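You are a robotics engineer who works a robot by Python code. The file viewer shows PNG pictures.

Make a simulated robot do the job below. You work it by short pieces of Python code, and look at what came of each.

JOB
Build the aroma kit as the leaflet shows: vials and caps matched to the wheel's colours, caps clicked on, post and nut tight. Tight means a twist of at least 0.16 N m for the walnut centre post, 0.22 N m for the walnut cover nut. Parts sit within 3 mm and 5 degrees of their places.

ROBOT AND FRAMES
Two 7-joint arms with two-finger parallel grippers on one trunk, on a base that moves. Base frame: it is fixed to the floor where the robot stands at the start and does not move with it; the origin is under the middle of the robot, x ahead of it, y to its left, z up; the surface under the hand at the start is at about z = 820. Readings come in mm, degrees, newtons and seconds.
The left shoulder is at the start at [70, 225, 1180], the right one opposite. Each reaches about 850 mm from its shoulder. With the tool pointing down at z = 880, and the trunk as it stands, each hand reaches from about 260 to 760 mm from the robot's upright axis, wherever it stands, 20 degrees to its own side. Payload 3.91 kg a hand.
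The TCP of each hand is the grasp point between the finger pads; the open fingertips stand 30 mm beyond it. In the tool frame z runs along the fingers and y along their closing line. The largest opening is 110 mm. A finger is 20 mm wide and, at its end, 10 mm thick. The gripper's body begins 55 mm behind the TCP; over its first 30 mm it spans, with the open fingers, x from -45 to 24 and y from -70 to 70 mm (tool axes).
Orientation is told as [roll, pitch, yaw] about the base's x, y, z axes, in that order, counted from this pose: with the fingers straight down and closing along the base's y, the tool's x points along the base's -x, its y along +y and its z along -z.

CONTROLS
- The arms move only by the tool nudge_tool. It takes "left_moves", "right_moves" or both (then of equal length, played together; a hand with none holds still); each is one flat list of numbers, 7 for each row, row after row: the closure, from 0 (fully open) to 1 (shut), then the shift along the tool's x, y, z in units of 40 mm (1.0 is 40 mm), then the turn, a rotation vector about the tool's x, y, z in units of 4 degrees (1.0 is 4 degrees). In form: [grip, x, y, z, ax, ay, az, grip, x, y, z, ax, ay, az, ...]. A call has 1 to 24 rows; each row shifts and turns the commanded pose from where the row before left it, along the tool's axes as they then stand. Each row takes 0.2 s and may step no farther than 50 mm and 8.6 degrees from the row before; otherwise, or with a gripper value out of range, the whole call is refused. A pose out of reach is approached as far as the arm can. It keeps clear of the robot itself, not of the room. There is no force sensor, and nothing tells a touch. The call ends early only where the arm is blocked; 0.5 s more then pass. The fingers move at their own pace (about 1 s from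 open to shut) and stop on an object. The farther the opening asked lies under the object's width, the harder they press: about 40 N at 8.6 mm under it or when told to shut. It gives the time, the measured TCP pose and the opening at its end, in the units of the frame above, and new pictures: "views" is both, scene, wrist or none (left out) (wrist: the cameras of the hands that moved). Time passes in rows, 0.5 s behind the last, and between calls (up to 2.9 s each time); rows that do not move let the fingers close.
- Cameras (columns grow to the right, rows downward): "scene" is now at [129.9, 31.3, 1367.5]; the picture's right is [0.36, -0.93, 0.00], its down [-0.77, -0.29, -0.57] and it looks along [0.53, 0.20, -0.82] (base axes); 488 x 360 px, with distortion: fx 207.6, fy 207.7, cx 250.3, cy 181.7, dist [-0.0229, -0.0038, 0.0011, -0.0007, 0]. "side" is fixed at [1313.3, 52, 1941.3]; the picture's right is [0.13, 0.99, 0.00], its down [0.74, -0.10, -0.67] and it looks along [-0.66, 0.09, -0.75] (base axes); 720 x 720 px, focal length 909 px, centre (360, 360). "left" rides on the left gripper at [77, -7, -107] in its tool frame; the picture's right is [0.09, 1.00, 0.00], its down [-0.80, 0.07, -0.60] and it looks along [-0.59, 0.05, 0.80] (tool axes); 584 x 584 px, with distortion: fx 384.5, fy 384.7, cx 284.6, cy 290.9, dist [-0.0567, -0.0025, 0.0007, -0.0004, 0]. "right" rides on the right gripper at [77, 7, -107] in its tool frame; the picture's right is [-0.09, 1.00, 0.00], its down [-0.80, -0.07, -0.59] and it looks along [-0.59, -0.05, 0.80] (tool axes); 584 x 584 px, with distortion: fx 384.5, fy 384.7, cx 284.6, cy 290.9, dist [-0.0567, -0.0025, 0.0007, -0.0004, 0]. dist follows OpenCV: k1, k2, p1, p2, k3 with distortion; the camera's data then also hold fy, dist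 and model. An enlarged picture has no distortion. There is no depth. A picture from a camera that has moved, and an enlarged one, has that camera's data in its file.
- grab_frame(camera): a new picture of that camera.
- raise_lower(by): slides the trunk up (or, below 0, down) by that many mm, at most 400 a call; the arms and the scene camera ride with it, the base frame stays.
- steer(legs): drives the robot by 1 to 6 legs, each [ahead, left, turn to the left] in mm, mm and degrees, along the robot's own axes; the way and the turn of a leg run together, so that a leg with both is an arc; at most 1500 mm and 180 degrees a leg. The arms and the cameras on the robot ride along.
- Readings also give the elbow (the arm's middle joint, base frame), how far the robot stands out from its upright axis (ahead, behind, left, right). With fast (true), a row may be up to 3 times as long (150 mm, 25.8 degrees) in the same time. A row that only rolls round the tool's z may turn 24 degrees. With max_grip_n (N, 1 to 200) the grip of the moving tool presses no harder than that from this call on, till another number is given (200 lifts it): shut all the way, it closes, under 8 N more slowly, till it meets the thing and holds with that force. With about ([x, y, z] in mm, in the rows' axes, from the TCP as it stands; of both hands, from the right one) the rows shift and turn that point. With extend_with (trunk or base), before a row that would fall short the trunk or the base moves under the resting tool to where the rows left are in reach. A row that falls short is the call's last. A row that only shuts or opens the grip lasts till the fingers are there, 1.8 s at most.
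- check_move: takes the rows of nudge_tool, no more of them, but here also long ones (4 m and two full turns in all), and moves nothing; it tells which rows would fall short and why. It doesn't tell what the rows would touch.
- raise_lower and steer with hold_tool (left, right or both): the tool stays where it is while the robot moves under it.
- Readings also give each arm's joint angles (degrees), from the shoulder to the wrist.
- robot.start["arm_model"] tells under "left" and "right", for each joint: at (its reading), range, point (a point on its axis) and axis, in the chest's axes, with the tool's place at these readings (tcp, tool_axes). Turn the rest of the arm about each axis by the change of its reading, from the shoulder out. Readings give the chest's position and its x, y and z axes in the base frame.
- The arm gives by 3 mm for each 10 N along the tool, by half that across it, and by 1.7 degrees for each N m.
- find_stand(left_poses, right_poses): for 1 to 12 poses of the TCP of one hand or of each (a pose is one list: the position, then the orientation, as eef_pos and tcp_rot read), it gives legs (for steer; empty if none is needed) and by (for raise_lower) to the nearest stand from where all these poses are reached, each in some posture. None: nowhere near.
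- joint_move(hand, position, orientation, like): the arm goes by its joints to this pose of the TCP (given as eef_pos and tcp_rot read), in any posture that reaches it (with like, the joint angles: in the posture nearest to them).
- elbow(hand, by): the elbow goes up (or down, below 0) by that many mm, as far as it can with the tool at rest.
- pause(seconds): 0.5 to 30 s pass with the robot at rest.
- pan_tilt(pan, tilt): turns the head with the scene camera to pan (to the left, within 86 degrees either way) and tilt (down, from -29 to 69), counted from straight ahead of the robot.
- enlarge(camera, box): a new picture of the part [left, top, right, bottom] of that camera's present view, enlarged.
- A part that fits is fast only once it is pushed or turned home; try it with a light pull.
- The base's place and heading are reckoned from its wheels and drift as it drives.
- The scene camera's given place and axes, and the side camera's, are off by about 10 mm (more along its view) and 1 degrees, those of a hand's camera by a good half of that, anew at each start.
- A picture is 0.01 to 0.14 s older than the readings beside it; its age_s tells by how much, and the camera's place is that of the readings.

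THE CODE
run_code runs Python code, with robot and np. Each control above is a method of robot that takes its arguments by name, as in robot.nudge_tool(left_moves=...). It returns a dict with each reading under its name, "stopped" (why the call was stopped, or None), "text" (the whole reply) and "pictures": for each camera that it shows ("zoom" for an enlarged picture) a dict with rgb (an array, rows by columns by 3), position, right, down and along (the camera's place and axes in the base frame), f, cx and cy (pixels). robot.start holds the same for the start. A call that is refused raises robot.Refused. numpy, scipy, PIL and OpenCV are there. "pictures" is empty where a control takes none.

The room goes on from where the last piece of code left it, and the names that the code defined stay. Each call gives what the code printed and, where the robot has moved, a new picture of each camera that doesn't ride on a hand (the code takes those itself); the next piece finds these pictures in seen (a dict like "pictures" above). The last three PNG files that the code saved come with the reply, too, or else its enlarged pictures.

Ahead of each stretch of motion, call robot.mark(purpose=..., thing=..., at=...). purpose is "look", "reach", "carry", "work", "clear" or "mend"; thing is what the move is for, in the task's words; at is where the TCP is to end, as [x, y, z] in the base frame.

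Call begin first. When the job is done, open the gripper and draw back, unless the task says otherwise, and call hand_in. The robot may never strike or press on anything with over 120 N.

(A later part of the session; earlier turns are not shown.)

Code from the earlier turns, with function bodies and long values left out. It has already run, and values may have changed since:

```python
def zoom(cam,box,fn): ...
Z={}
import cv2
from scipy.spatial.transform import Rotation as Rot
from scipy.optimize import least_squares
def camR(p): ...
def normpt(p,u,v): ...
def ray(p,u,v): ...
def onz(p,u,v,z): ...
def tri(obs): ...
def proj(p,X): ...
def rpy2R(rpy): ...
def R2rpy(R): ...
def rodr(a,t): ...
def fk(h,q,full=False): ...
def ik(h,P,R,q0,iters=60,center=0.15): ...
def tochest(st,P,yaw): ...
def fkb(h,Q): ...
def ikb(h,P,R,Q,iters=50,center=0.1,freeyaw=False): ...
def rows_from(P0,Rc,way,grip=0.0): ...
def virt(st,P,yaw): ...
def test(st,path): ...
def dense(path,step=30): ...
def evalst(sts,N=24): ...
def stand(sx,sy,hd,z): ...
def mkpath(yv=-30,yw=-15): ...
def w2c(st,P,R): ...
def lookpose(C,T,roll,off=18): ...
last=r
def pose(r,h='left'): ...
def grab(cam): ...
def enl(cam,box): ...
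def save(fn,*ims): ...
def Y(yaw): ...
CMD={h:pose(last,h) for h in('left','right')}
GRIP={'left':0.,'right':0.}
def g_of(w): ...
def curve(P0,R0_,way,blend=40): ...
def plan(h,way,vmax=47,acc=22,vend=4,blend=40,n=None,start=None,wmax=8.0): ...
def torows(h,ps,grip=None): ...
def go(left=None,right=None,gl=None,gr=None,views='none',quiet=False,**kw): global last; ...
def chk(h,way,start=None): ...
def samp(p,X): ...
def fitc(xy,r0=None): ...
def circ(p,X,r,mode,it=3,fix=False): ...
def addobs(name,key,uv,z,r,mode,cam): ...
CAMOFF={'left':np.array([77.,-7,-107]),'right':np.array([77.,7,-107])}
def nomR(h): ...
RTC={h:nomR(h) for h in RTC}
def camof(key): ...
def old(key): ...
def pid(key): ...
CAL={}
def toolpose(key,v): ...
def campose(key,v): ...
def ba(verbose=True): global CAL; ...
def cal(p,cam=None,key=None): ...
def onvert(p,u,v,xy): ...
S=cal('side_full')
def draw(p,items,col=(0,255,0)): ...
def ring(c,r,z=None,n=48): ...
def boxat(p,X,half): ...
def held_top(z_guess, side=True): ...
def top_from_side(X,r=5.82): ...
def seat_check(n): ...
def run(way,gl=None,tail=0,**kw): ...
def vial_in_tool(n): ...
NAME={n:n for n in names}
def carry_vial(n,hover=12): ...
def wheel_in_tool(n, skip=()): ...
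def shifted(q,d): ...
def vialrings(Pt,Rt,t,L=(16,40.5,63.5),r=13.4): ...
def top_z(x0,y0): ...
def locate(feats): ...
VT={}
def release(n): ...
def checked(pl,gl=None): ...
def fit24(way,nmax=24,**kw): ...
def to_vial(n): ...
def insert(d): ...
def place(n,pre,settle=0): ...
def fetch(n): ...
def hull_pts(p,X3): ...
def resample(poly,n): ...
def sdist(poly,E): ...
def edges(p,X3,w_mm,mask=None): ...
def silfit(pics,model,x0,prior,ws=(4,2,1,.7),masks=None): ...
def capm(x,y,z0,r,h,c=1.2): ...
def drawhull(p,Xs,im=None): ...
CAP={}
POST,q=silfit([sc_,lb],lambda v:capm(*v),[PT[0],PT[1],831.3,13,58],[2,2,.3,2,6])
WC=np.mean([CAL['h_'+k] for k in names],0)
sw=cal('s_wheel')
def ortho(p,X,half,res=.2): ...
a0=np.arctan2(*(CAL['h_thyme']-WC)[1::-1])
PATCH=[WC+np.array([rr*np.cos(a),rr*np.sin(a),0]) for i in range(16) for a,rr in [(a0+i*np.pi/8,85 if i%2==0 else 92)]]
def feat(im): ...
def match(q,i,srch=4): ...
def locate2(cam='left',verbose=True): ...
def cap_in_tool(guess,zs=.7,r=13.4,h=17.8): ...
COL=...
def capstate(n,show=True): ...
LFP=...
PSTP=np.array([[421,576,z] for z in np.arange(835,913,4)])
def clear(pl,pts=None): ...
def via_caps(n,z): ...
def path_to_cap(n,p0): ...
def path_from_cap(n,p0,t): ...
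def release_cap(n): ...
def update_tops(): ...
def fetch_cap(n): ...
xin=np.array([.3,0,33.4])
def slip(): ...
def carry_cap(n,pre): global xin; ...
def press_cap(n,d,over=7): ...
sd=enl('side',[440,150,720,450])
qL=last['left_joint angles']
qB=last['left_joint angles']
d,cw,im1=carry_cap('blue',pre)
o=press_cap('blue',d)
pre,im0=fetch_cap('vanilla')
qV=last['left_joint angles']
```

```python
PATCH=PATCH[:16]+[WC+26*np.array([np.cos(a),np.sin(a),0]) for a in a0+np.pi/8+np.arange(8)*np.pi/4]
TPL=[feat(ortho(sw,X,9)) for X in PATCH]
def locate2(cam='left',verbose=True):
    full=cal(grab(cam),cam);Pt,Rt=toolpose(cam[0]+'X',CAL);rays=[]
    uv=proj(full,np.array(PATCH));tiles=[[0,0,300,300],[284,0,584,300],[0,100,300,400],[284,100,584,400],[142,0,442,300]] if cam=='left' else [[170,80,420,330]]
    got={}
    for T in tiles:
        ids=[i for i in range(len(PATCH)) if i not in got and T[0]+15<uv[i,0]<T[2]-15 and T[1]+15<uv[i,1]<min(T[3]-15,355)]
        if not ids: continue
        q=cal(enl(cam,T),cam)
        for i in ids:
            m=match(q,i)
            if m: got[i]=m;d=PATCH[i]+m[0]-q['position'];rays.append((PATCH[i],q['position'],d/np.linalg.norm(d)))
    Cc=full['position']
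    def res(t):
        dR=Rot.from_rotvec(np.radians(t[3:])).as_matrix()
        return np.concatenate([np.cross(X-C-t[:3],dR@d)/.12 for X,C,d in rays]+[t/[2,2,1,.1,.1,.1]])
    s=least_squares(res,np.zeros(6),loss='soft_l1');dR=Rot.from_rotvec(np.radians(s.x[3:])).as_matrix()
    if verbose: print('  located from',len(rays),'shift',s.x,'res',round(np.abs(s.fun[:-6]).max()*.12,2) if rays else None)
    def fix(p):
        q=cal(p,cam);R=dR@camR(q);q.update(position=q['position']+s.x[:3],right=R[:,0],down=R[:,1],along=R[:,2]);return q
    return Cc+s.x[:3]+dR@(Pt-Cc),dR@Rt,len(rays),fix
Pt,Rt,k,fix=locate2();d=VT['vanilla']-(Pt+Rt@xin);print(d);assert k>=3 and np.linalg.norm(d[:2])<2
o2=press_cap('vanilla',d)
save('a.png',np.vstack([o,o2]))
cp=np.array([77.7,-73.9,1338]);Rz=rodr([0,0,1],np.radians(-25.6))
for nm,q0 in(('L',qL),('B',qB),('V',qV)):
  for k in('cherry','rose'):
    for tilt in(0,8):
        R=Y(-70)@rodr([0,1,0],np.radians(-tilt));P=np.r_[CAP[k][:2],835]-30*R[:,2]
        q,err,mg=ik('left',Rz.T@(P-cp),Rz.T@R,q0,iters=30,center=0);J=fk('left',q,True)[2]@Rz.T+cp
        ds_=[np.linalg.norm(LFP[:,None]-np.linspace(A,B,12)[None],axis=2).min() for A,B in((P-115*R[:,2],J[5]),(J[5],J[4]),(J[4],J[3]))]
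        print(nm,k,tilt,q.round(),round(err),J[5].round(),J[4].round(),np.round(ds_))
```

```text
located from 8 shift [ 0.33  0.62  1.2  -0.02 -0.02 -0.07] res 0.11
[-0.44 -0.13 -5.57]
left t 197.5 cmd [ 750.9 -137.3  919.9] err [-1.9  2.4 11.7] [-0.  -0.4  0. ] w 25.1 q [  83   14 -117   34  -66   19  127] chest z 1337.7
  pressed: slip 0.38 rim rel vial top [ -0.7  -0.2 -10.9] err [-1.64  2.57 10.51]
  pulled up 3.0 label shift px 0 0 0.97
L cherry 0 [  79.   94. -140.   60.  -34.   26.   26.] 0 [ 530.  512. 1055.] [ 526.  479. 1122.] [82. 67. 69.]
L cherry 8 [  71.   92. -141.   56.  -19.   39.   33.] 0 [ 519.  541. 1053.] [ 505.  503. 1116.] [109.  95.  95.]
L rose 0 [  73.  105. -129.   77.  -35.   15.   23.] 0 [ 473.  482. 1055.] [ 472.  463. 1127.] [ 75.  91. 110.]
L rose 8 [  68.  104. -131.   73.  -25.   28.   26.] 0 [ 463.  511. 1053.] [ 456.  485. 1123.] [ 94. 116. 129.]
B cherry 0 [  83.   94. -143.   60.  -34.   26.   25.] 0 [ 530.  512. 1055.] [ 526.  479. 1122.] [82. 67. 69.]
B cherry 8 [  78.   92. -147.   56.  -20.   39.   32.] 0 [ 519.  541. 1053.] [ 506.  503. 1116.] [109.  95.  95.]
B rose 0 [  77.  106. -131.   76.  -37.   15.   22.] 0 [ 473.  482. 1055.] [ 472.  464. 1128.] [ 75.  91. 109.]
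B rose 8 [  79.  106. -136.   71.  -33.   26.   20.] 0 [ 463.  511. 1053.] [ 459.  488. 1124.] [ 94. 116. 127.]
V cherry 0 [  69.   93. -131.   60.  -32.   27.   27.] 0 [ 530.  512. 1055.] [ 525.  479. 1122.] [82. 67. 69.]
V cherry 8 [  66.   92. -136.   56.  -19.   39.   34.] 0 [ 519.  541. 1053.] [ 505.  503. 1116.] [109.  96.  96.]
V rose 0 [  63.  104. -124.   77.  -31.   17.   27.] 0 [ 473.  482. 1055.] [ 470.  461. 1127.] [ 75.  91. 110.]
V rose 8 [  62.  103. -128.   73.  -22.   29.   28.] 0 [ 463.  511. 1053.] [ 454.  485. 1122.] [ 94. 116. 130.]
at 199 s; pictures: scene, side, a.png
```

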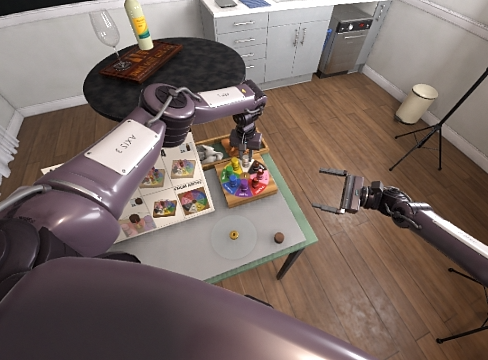

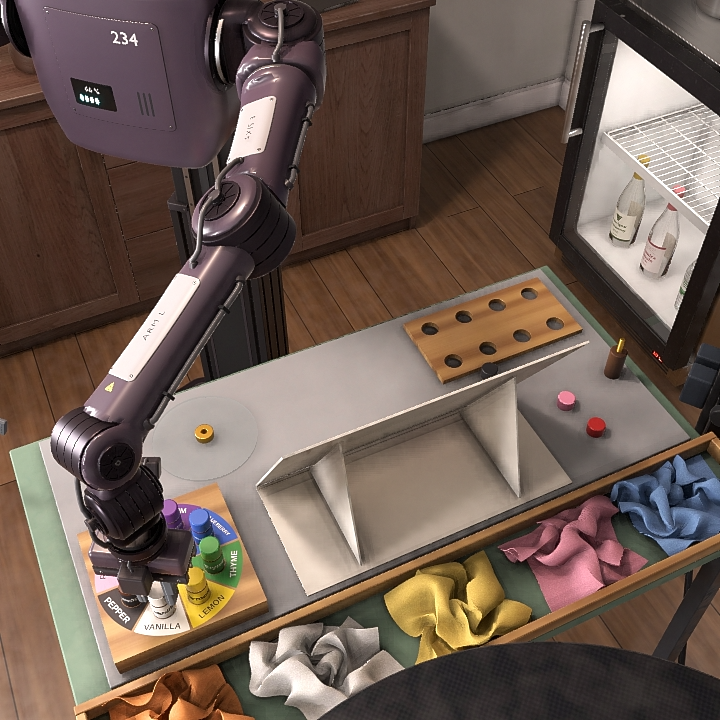

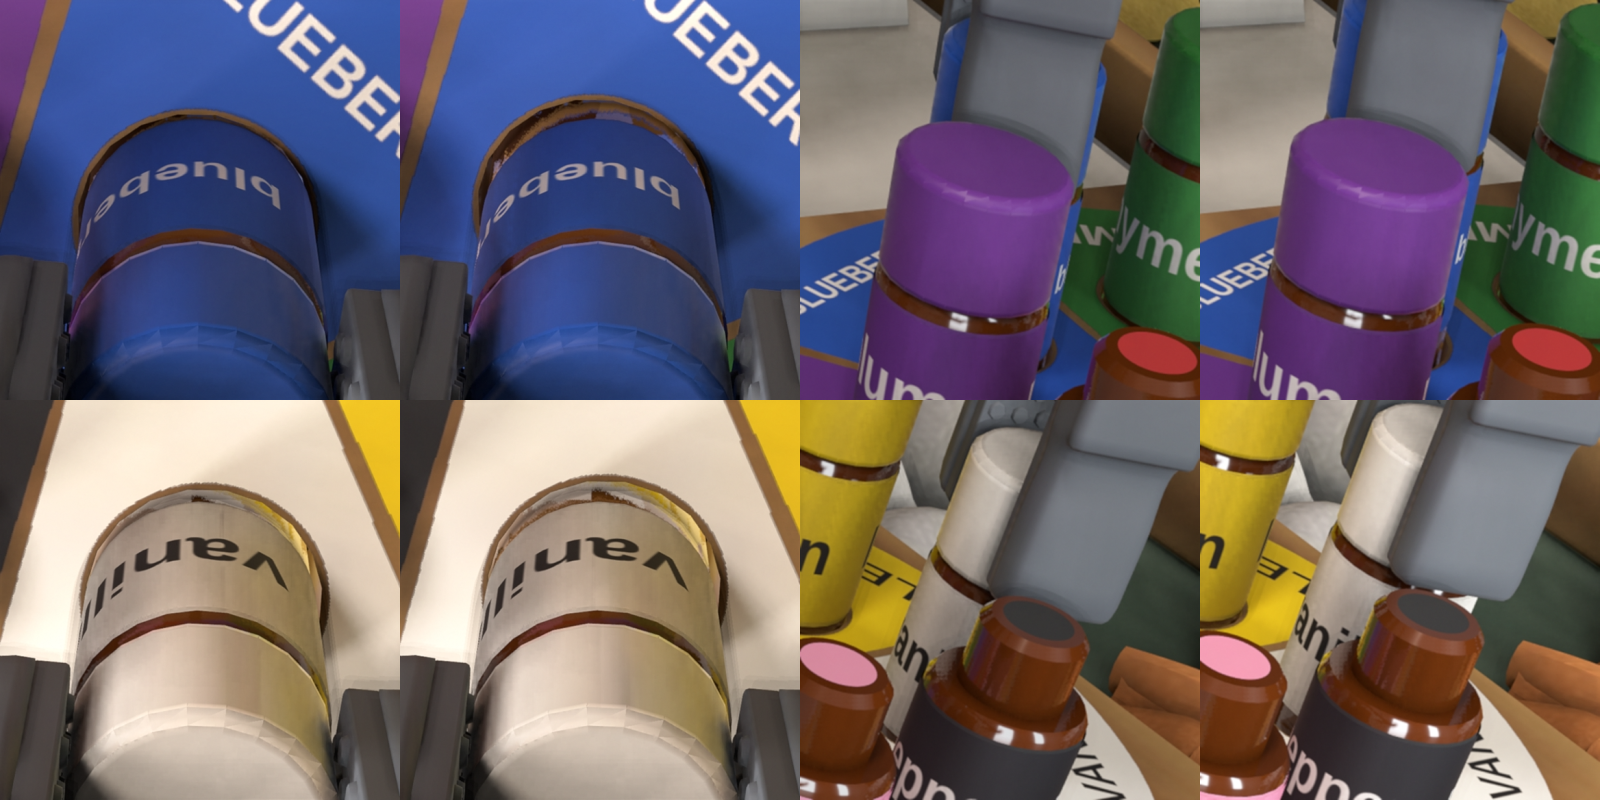

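```python
release_cap('vanilla')
pre,im0=fetch_cap('pepper')
save('b.png',im0)
```

```text
left t 205.2 cmd [397.  376.  865.3] err [0.8 2.2 0.9] [-0.2  0.  -0.4] w 40.6 q [  89  127 -133  104  -47   -9  106] chest z 1337.9
{'pepper': array([-0.1,  0.5]), 'rose': array([ 0.7, -0.3]), 'cherry': array([0.5, 0.5])}
  cap in tool [ 0.28 -0.09 34.26] 0.81
at 205 s; pictures: scene, side, b.png
```

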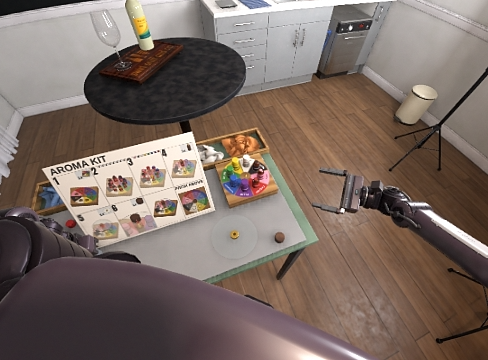

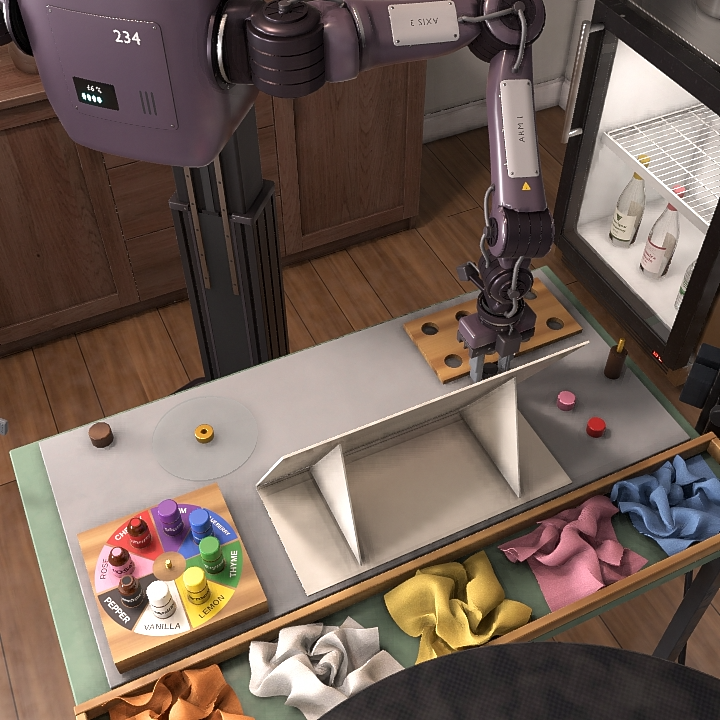

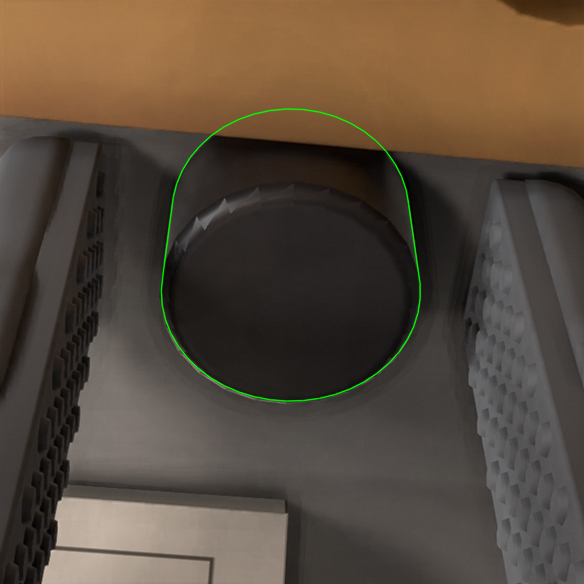

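```python
d,cw,im1=carry_cap('pepper',pre)
o=press_cap('pepper',d)
save('a.png',o)
```

```text
width 25.6
  held [ 0.56  0.   33.97] 0.75
left t 210.3 cmd [ 728.3 -176.7  947.2] err [-0.6  0.1  2.7] [-0.1 -0.1 -0.2] w 25.6 q [  84   12 -111   38  -71   14  130] chest z 1338.0
  slip 0.13
  located from 13 shift [-0.9  -1.01  1.31 -0.05 -0.01 -0.08] res 0.11
  cap to vial top [-0.02  2.47 -6.24] [-1.12  0.18  2.74]
left t 212.0 cmd [ 728.3 -174.2  921.9] err [-0.1  0.5  8.9] [ 0.1  0.2 -0.1] w 25.6 q [  81    9 -113   32  -69   16  127] chest z 1339.8
  pressed: slip 0.15 rim rel vial top [  0.6  -0.4 -12.1] err [-0.42 -0.21  9.74]
  pulled up 4.1 label shift px -1 0 0.97
at 214 s; pictures: scene, side, a.png
```

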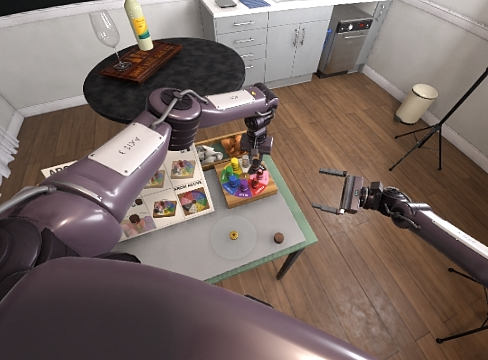

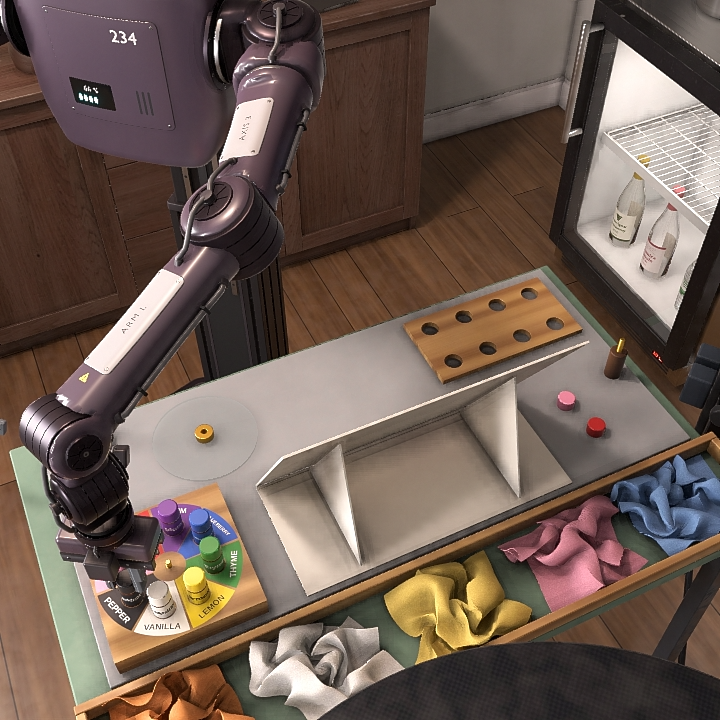

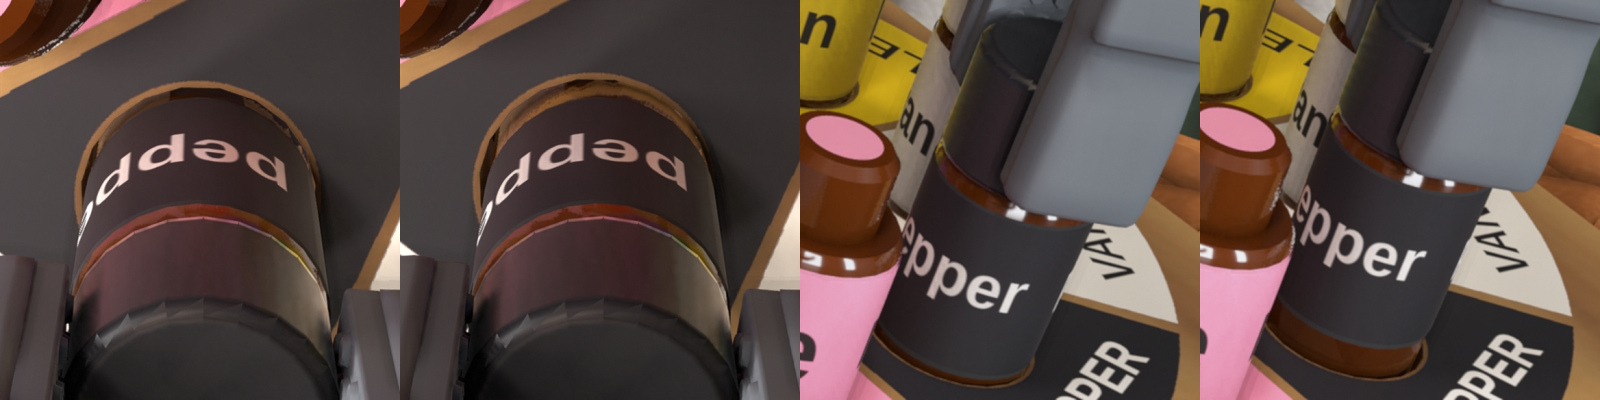

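```python
release_cap('pepper')
pre,im0=fetch_cap('rose');sd=enl('side',[440,150,720,450]);qR=last['left_joint angles']
d,cw,im1=carry_cap('rose',pre)
o=press_cap('rose',d)
save('a.png',o);save('b.png',sd)
```

```text
left t 220.9 cmd [472.7 479.8 865.3] err [0.6 0.1 0.6] [-0.3 -0.3 -0.1] w 40.6 q [  76  108 -129   78  -39   14   21] chest z 1334.6
{'rose': array([ 0.7, -0.3]), 'cherry': array([0.5, 0.6])}
  cap in tool [ 1.72 -0.38 33.28] 1.01
  width 25.5
  held [ 1.07  0.   32.61] 0.88
left t 227.0 cmd [ 685.7 -190.8  945.8] err [-0.7  3.   2.4] [-0.2  0.1 -0.3] w 25.5 q [  85   18 -109   54  -70    8  139] chest z 1337.4
  slip 0.13
  located from 13 shift [-0.42 -0.1   0.09 -0.01  0.01 -0.02] res 0.11
  cap to vial top [ 0.3  -1.22 -5.26] [-1.4   3.86  1.76]
left t 228.6 cmd [ 686.  -192.   921.5] err [-0.9  3.7 10.1] [ 0.2 -0.4 -0.3] w 25.5 q [  83   16 -109   51  -69    7  138] chest z 1339.4
  pressed: slip 0.12 rim rel vial top [ -0.6  -0.2 -11.3] err [-2.16  3.55  9.59]
  pulled up 2.9 label shift px 0 0 0.98
at 230 s; pictures: scene, side, a.png, b.png
```

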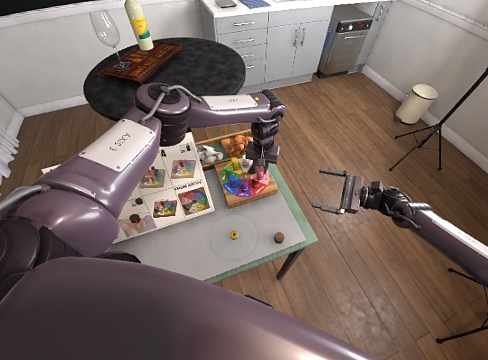

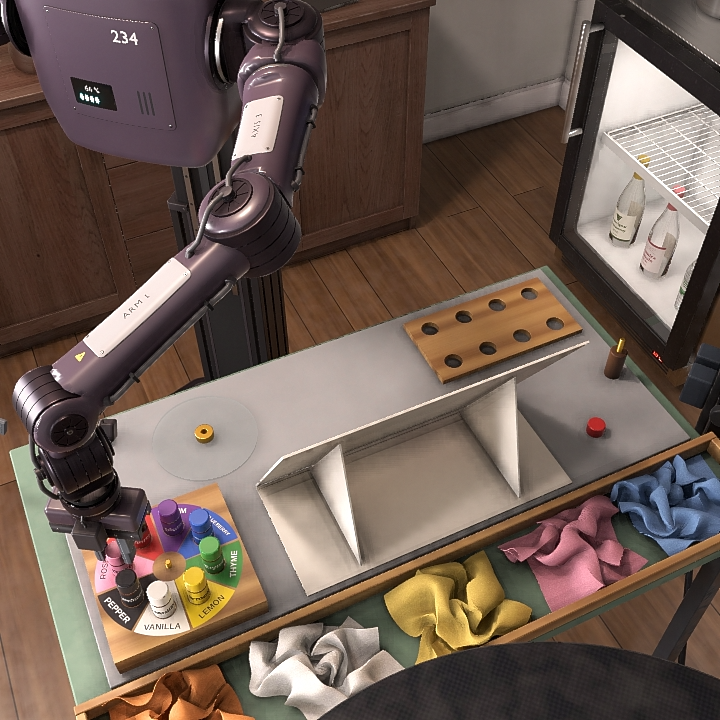

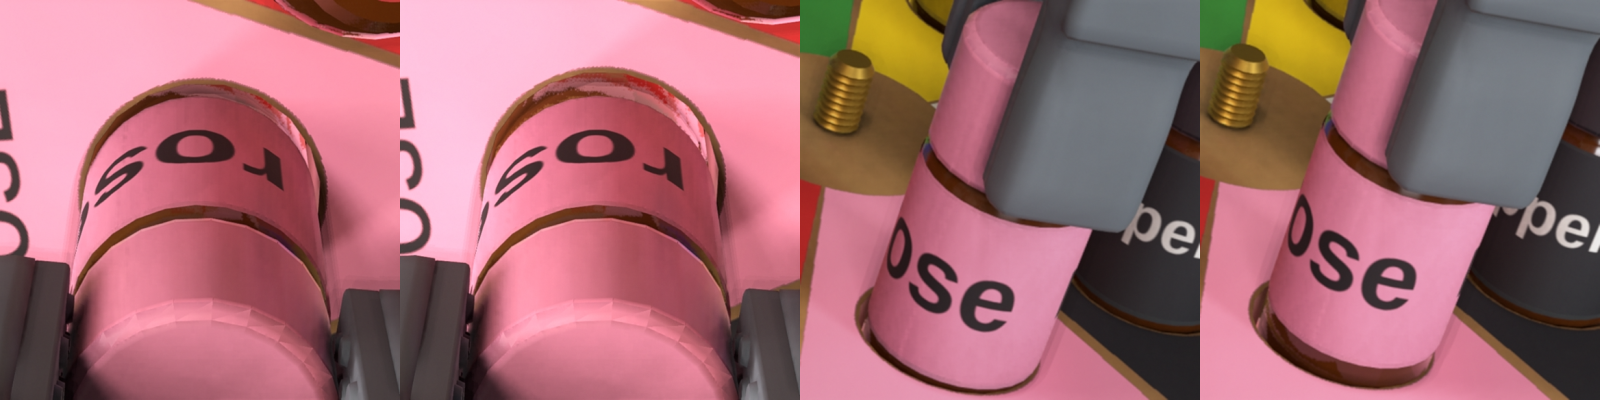

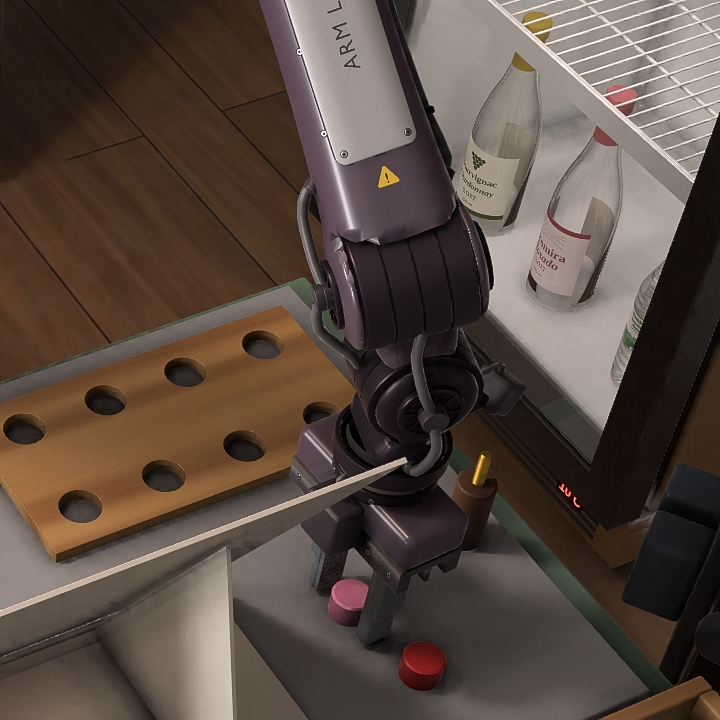

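```python
release_cap('rose')
TILT=np.eye(3);piv=np.array([0,0,26.])
def real(P,R): return P+R@piv-R@TILT@piv,R@TILT
def virt_(P,R): return P+R@piv-R@TILT.T@piv,R@TILT.T
toolpose_real=toolpose
def toolpose(key,v):
    P,R=toolpose_real(key,v);return virt_(P,R) if key[0]=='l' else (P,R)
def campose(key,v):
    p=Z[key];h=camof(key)
    if h in CAMOFF:
        Pt,Rt=toolpose_real(key,v);m=v[h]
        return Pt+Rt@(CAMOFF[h]+m[:3]),Rt@RTC[h]@Rot.from_rotvec(np.radians(m[3:])).as_matrix()
    m=v[h+('0' if old(key) else '')]
    return p['position']+m[:3],camR(p)@Rot.from_rotvec(np.radians(m[3:])).as_matrix()
def torows(h,ps,grip=None):
    g=GRIP[h] if grip is None else grip;f=real if h=='left' else (lambda P,R:(P,R))
    gs=[g]*len(ps) if np.isscalar(g) else list(g)
    return rows_from(*f(*CMD[h]),[(*f(p,R),x) for (p,R),x in zip(ps,gs)])
def set_tilt(deg):
    global TILT
    r=real(*CMD['left']);TILT=rodr([0,1,0],np.radians(-deg));CMD['left']=virt_(*r)
set_tilt(8);n='cherry';p0,Rc0=CMD['left']
c=np.r_[CAP[n][:2],866.2]-np.array([.5,1.5,0])
way=[([*p0[:2],975],Rc0,20),([548,-75,972],Rc0,70),([480,130,965],Rc0,80),([415,470,958],-60,50),([*c[:2],930],-70,28),(c,-70)]
pl=fit24(way);print(len(pl),clear([real(*x) for x in pl]),clear([real(*x) for x in pl],PSTP))
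def path_from_cap(n,p0,t): return [([*p0[:2],950],-70,35),([415,470,962],-60,50),([480,130,968],-15,80),([548,-75,972],-15,70),([*t[:2],970],-15,16),(t,-15)]
pl2=fit24(path_from_cap(n,c,VT[n]+[0,0,38]),start=pl[-1]);print(len(pl2),clear([real(*x) for x in pl+pl2]))
print(robot.check_move(left_moves=torows('left',(pl+pl2)[1::2][:24]))['text'])
robot.mark(purpose='reach',thing='the red cap',at=[*CAP[n][:2].round(0),866])
r=checked(pl,[g_of(32 if i<3 else 40) for i in range(len(pl))])
update_tops();x,ql,im=cap_in_tool([0,0,34.2]);print(x,ql);pre=x
save('a.png',im,enl('side',[470,200,700,450]))
```

```text
22 [ 26.  41.  48. 113.  45.] [ 88.  65. 126.  55.  79.]
21 [ 26.  41.  47. 113.  45.]
every row is in reach
left t 236.8 cmd [529.1 510.8 866.2] err [ 0.1  6.2 -0.2] [-7.7 -2.7  0.1] w 40.5 q [  76   94 -141   57  -25   38   28] chest z 1336.0
{'cherry': array([0.6, 0.5])}
[-2.42 -0.49 34.99] 1.01
at 237 s; pictures: scene, side, a.png
```

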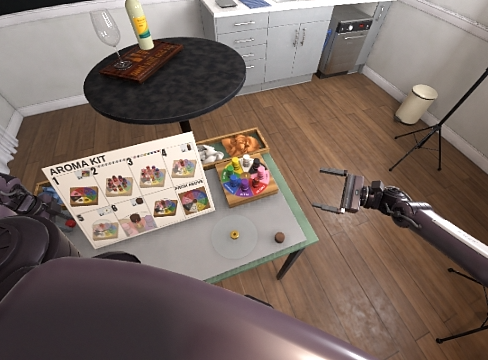

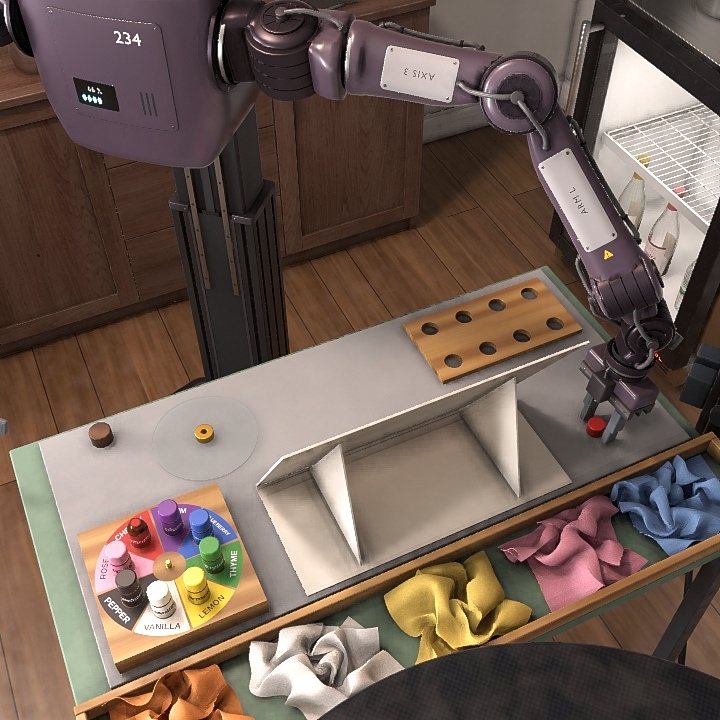

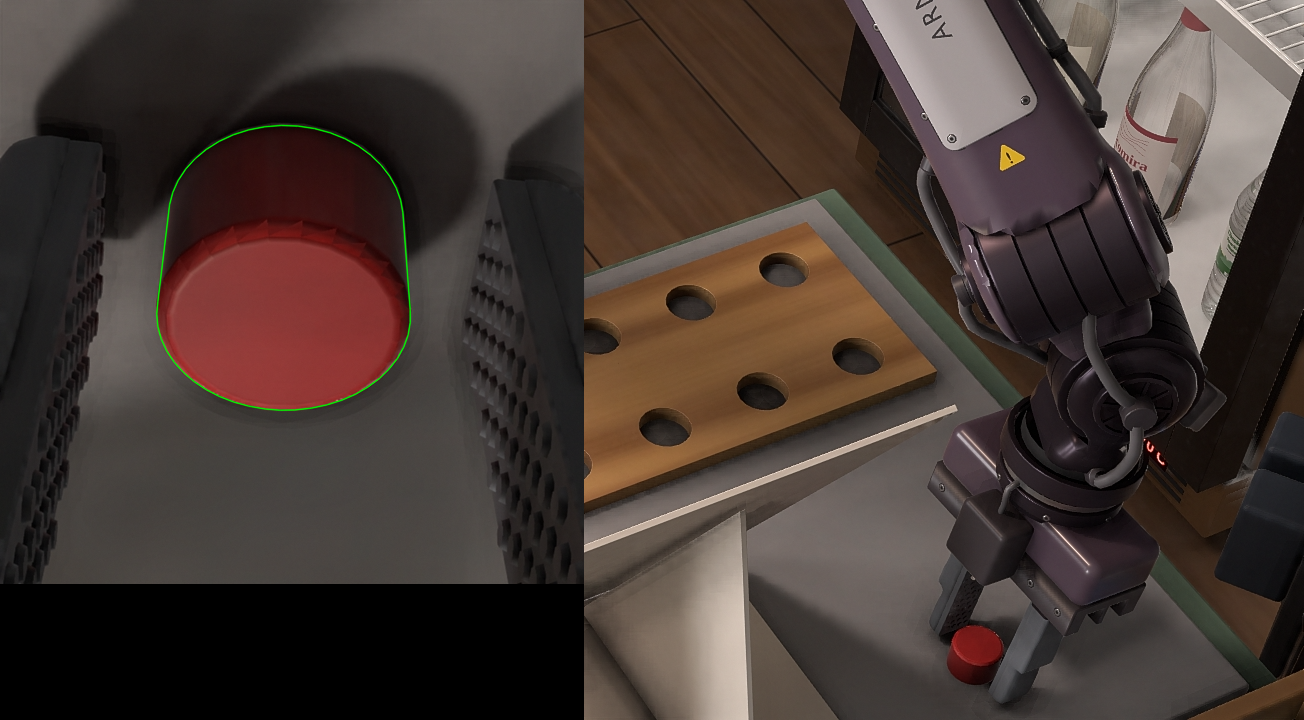

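```python
d,cw,im1=carry_cap('cherry',pre)
o=press_cap('cherry',d)
save('a.png',o)
```

```text
width 25.5
  held [-1.36  0.   33.39] 0.85
left t 243.2 cmd [ 642.7 -167.6  946.6] err [-5.5  3.8  2.1] [-2.  -7.8  0. ] w 25.5 q [  87   31 -109   83  -65   -7  153] chest z 1334.6
  slip 0.27
  located from 7 shift [-0.39 -0.29  0.3  -0.01  0.03 -0.06] res 0.15
  cap to vial top [ 0.76 -0.79 -5.39] [-1.93  3.34  1.9 ]
left t 244.9 cmd [ 643.4 -168.4  922.2] err [-5.1  2.6  8.8] [-2.  -7.9  0.1] w 25.5 q [  85   29 -110   80  -64   -8  152] chest z 1334.6
  pressed: slip 0.38 rim rel vial top [ -0.2  -0.7 -11.4] err [-2.23  2.64  9.92]
  pulled up 3.3 label shift px 0 -1 0.99
at 246 s; pictures: scene, side, a.png
```

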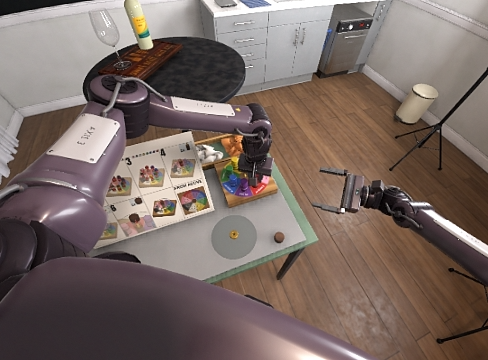

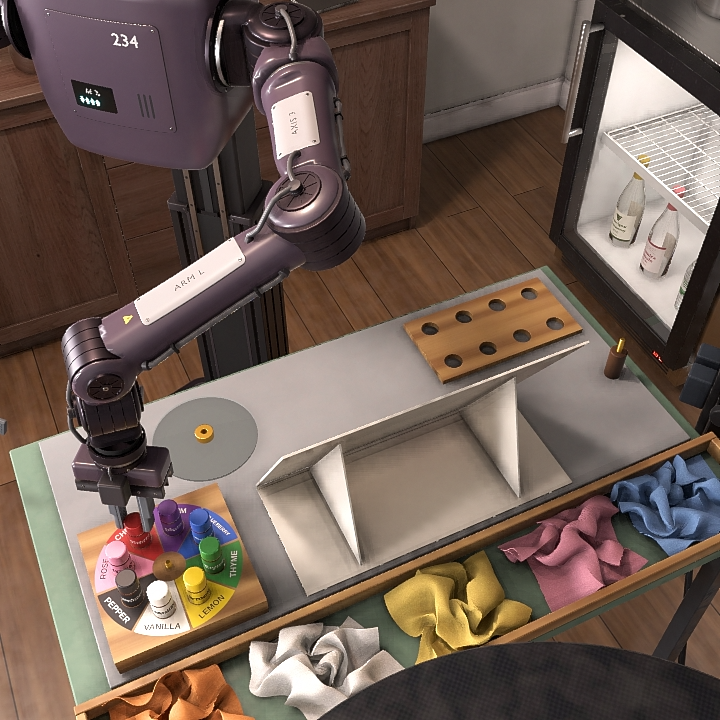

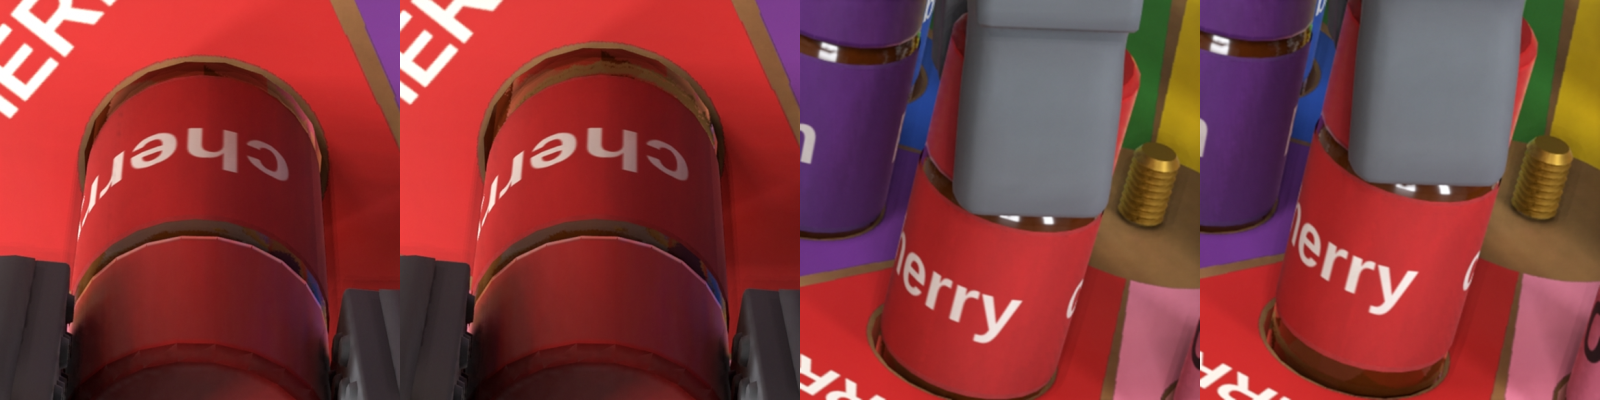

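```python
release_cap('cherry')
set_tilt(0);p0,Rc0=CMD['left']
def cyl_in_tool(guess,r,h,zs=.7,box=(195,160,375,340),c=1.2):
    p=enl('left',box);q=cal(p,'left');Pt,Rt=toolpose('lX',CAL)
    qt=dict(q);Rc=np.diag([1.,-1,-1])@Rt.T@camR(q);qt.update(position=np.diag([1.,-1,-1])@Rt.T@(q['position']-Pt),right=Rc[:,0],down=Rc[:,1],along=Rc[:,2])
    x,ql=silfit([qt],lambda v:capm(v[0],v[1],v[2],r,h,c),[guess[0],-guess[1],-guess[2]],[3,3,zs],ws=(3,1.5,.8,.6))
    return np.array([x[0],-x[1],-x[2]]),round(ql,2),drawhull(qt,[capm(x[0],x[1],x[2],r,h,c)])
c=np.r_[POST[:2],890]-np.array([.2,2.8,0])
robot.mark(purpose='reach',thing='the walnut centre post',at=[421,576,890])
way=[([*p0[:2],975],Rc0,20),([548,-75,972],-15,70),([480,130,968],-15,80),([412,440,968],-15,60),([*c[:2],966],-15,16),(c,-15)]
pl=fit24(way);print(len(pl),clear(pl))
r=checked(pl,[g_of(32 if i<3 else 40) for i in range(len(pl))])
x,ql,im=cyl_in_tool([0,0,58],13.3,54);print(x,ql)
zz=cal(enl('side',[585,320,645,385]),'side');Pt,Rt=toolpose('lX',CAL);print(Pt-CMD['left'][0])
Z['r8']=grab('right');_,_,_,fixr=locate2('right')
save('a.png',im,enl('side',[120,490,240,640]),enl('right',[215,85,395,265]))
```

```text
22 [ 45.  63.  64. 132.  83.]
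left t 252.8 cmd [421.  573.1 890. ] err [ 0.   3.5 -1. ] [-0.1 -0.2 -0.2] w 40.3 q [  93  114 -138   59  -48   20   54] chest z 1341.3
[-0.22 -1.71 56.4 ] 0.98
[ 0.42  4.27 -1.68]
  located from 6 shift [ 0.11  0.07 -0.78  0.14 -0.05  0.08] res 0.13
at 253 s; pictures: scene, side, a.png
```

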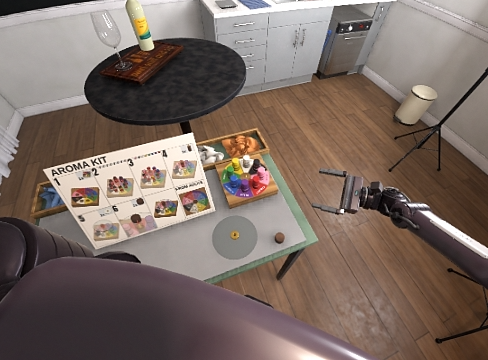

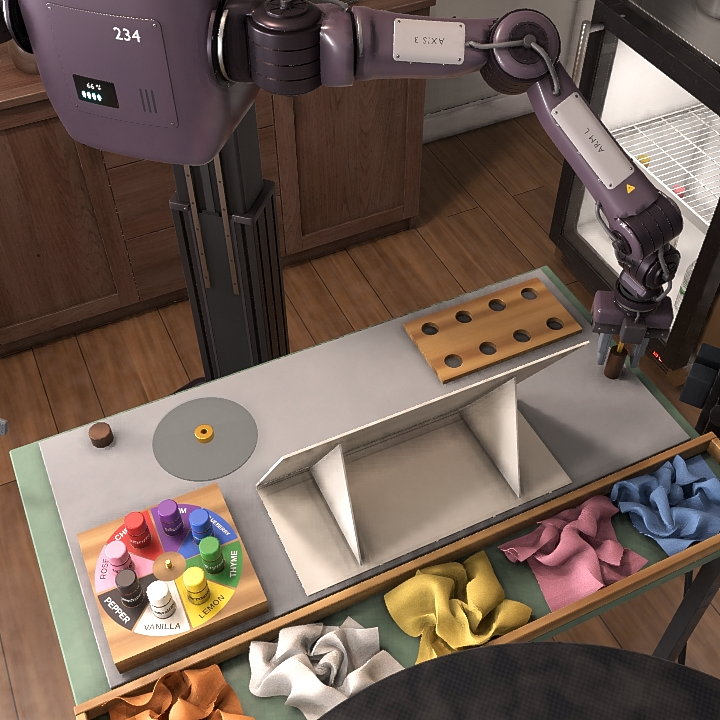

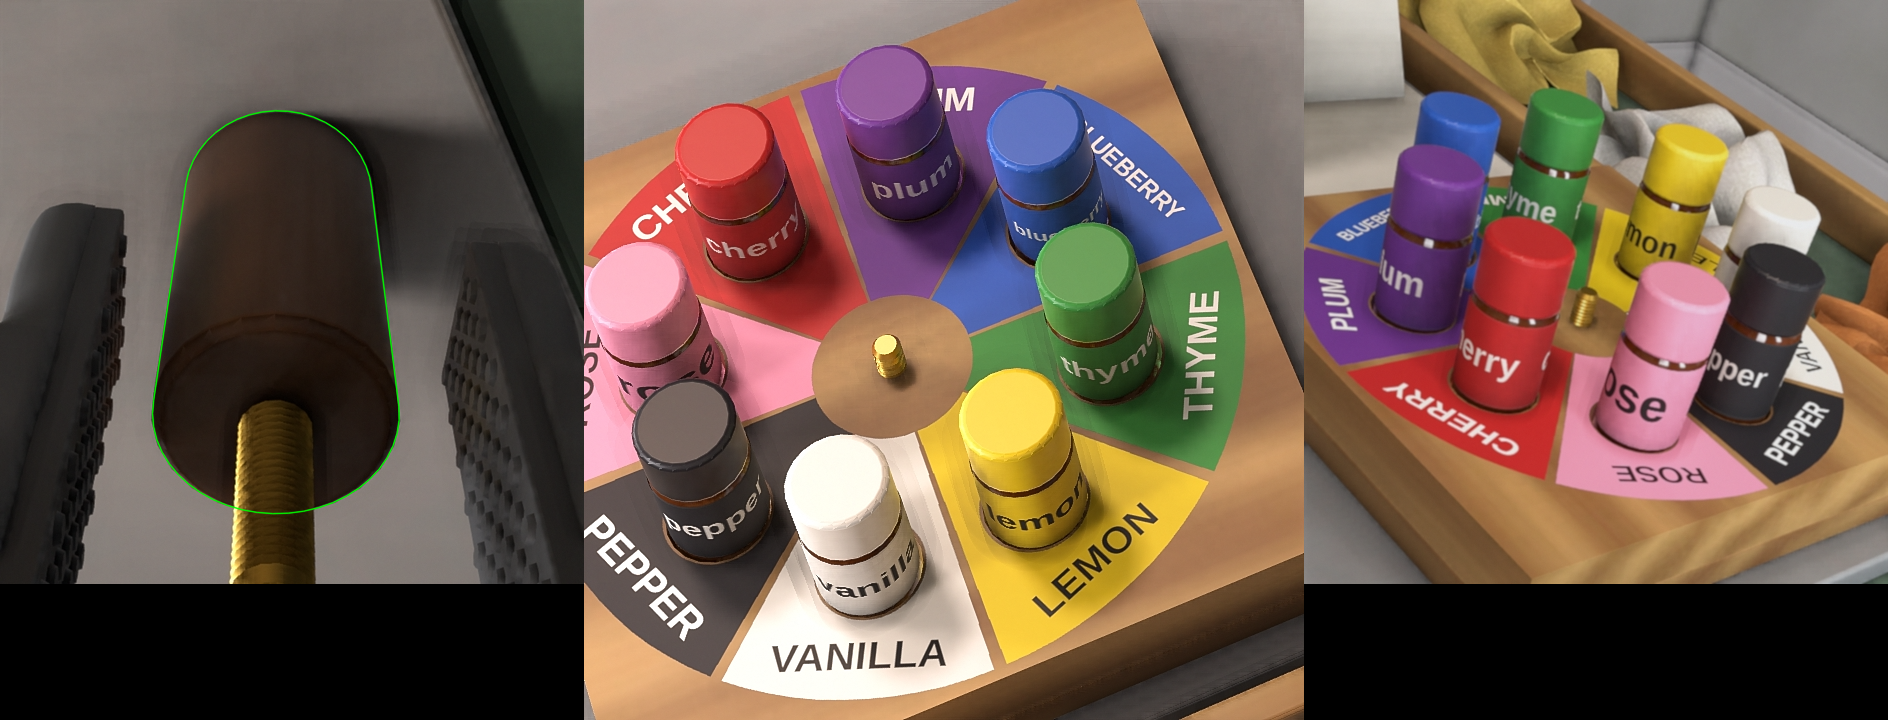

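```python
STUD=np.r_[WC[:2],877.]
zz=cal(enl('side',boxat(S,STUD,60)),'side');m=circ(zz,STUD,2.6,'in');print('stud',m)
P,R=CMD['left'];Pn=P+R@[-.2,-1.6,0]
robot.mark(purpose='carry',thing='the walnut centre post',at=[689,-128,925])
r=go(left=[(Pn,R),(Pn,R)],gl=[g_of(33),1.0],max_grip_n=30)
xin,ql,im0=cyl_in_tool([0,0,56.6],13.3,54,zs=.3);print(xin,ql);xin[1]=0
YS=8;t=STUD+[0,0,5]-Y(YS)@xin-np.array([-1.3,2.8,2])
p0=CMD['left'][0]
way=[([*p0[:2],975],-15,45),([412,440,985],-15,60),([480,130,990],-10,80),([548,-75,992],0,70),([*t[:2],992],YS,16),(t,YS)]
pl=fit24(way);print(len(pl),clear(pl),min(p[2]-57 for p,R in pl if 40<np.linalg.norm(p[:2]-WC[:2])<95))
r=checked(pl)
x,ql,im=cyl_in_tool(xin,13.3,54,zs=.003);print(x,ql)
Pt,Rt,k,fix=locate2();cw=Pt+Rt@xin;d=STUD-cw;print('post foot to stud tip',d,Pt-CMD['left'][0],R2rpy(Rt))
_,_,_,fixr=locate2('right')
b=fixr(enl('right',boxat(cal('r8'),STUD+[0,0,8],25)));a=cal(enl('side',boxat(S,STUD+[0,0,8],25)),'side')
it=[ring(cw,13.3),ring(STUD-[0,0,5],3.6)]
save('a.png',im,draw(b,it),draw(a,it)[100:684])
```

```text
stud (array([ 688.47, -128.03,  877.  ]), np.float64(3.0324255408962366), np.float64(1.0))
left t 253.9 cmd [420.8 571.5 890. ] err [ 0.6  2.7 -0.6] [-0.1  0.  -0.1] w 26.0 q [  92  114 -137   60  -49   20   54] chest z 1341.3
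[ 0.16  0.01 57.53] 0.92
22 [ 54.  70.  71. 139.  91.] 934.9962003997884
left t 259.5 cmd [ 690.2 -130.6  937.5] err [-2.   2.8  1. ] [ 0.   0.  -0.3] w 25.7 q [  82   29 -103   63  -71    1  158] chest z 1343.0
[ 0.27 -0.13 57.53] 0.91
  located from 9 shift [-1.78  0.95 -0.8  -0.    0.01 -0.04] res 0.16
post foot to stud tip [ 0.87 -0.89 -4.46] [-2.11  3.81  1.46] [-0.11  0.07  7.62]
  located from 6 shift [-0.15 -1.48 -0.27  0.09 -0.02  0.01] res 0.12
at 260 s; pictures: scene, side, a.png
```

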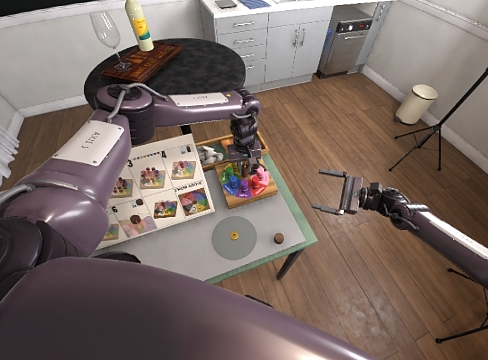

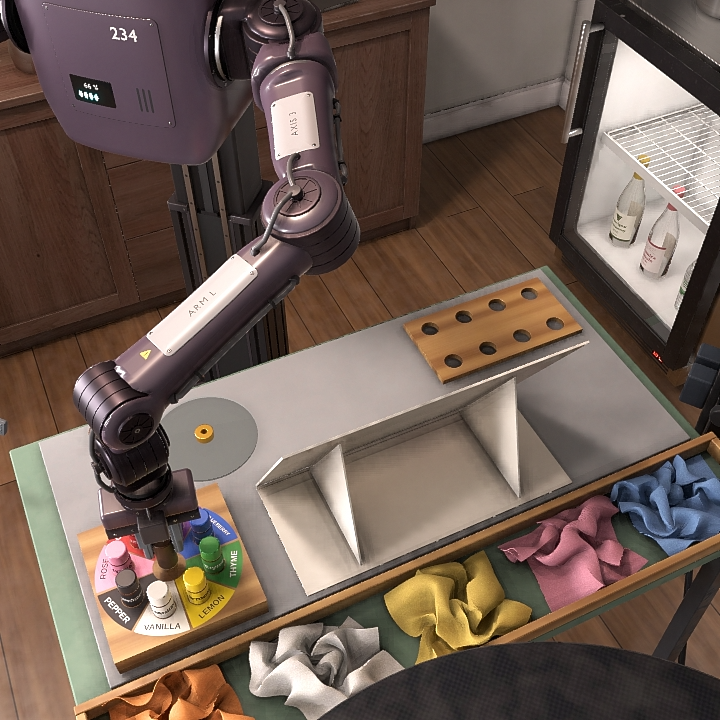

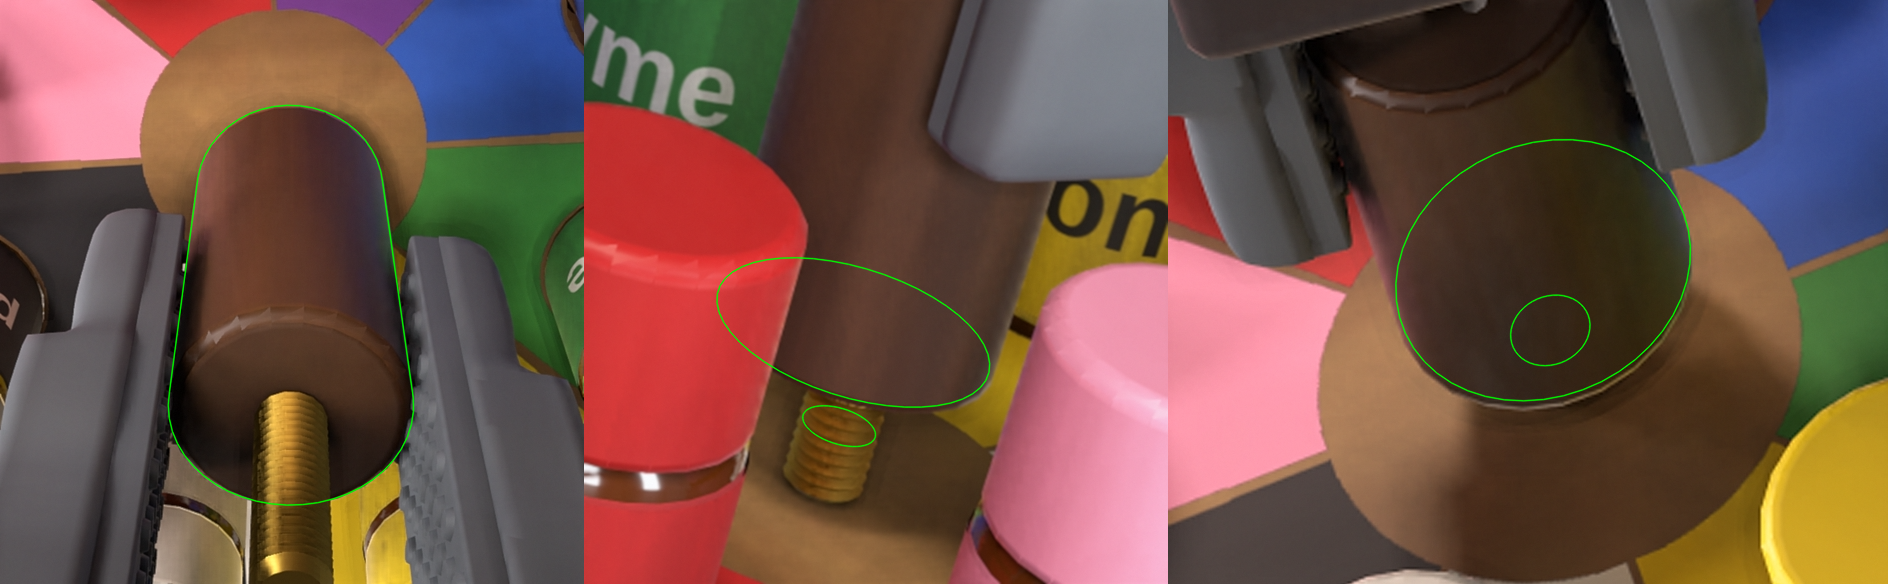

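```python
xin=np.array([-.2,0,57.3])
p=CMD['left'][0]+[.3,-1.0,0]
r=go(left=[(p+[0,0,dz],Y(YS)) for dz in(-2,-4.5,-7,-10,-12.5)])
def state(lab,foot=None):
    Pt,Rt,k,fix=locate2(verbose=False);f=Pt+Rt@xin;yaw=R2rpy(Rt)[2];cy=R2rpy(CMD['left'][1])[2]
    print(lab,'foot',f-np.r_[WC[:2],865.84],'err',Pt-CMD['left'][0],'yaw',round(yaw,2),'lag',round((yaw-cy+180)%360-180,2),'tilt',R2rpy(Rt)[:2],k)
    return Pt,Rt
state('on stud');x,ql,im=cyl_in_tool(xin,13.3,54,zs=.003);print(x)
def rview(z=872,half=20): return enl('right',boxat(cal('r8'),np.r_[WC[:2],z],half))
save('a.png',im,rview())
```

```text
left t 260.8 cmd [ 690.5 -131.6  925. ] err [-1.9  2.6  4.1] [ 0.1 -0.1 -0.3] w 25.7 q [  80   28 -104   61  -70    1  158] chest z 1343.3
on stud foot [-0.17  0.06  6.07] err [-2.21  3.76  4.18] yaw 7.57 lag -0.43 tilt [ 0.04 -0.08] 9
[ 0.35 -0.16 57.3 ]
at 261 s; pictures: scene, side, a.png
```

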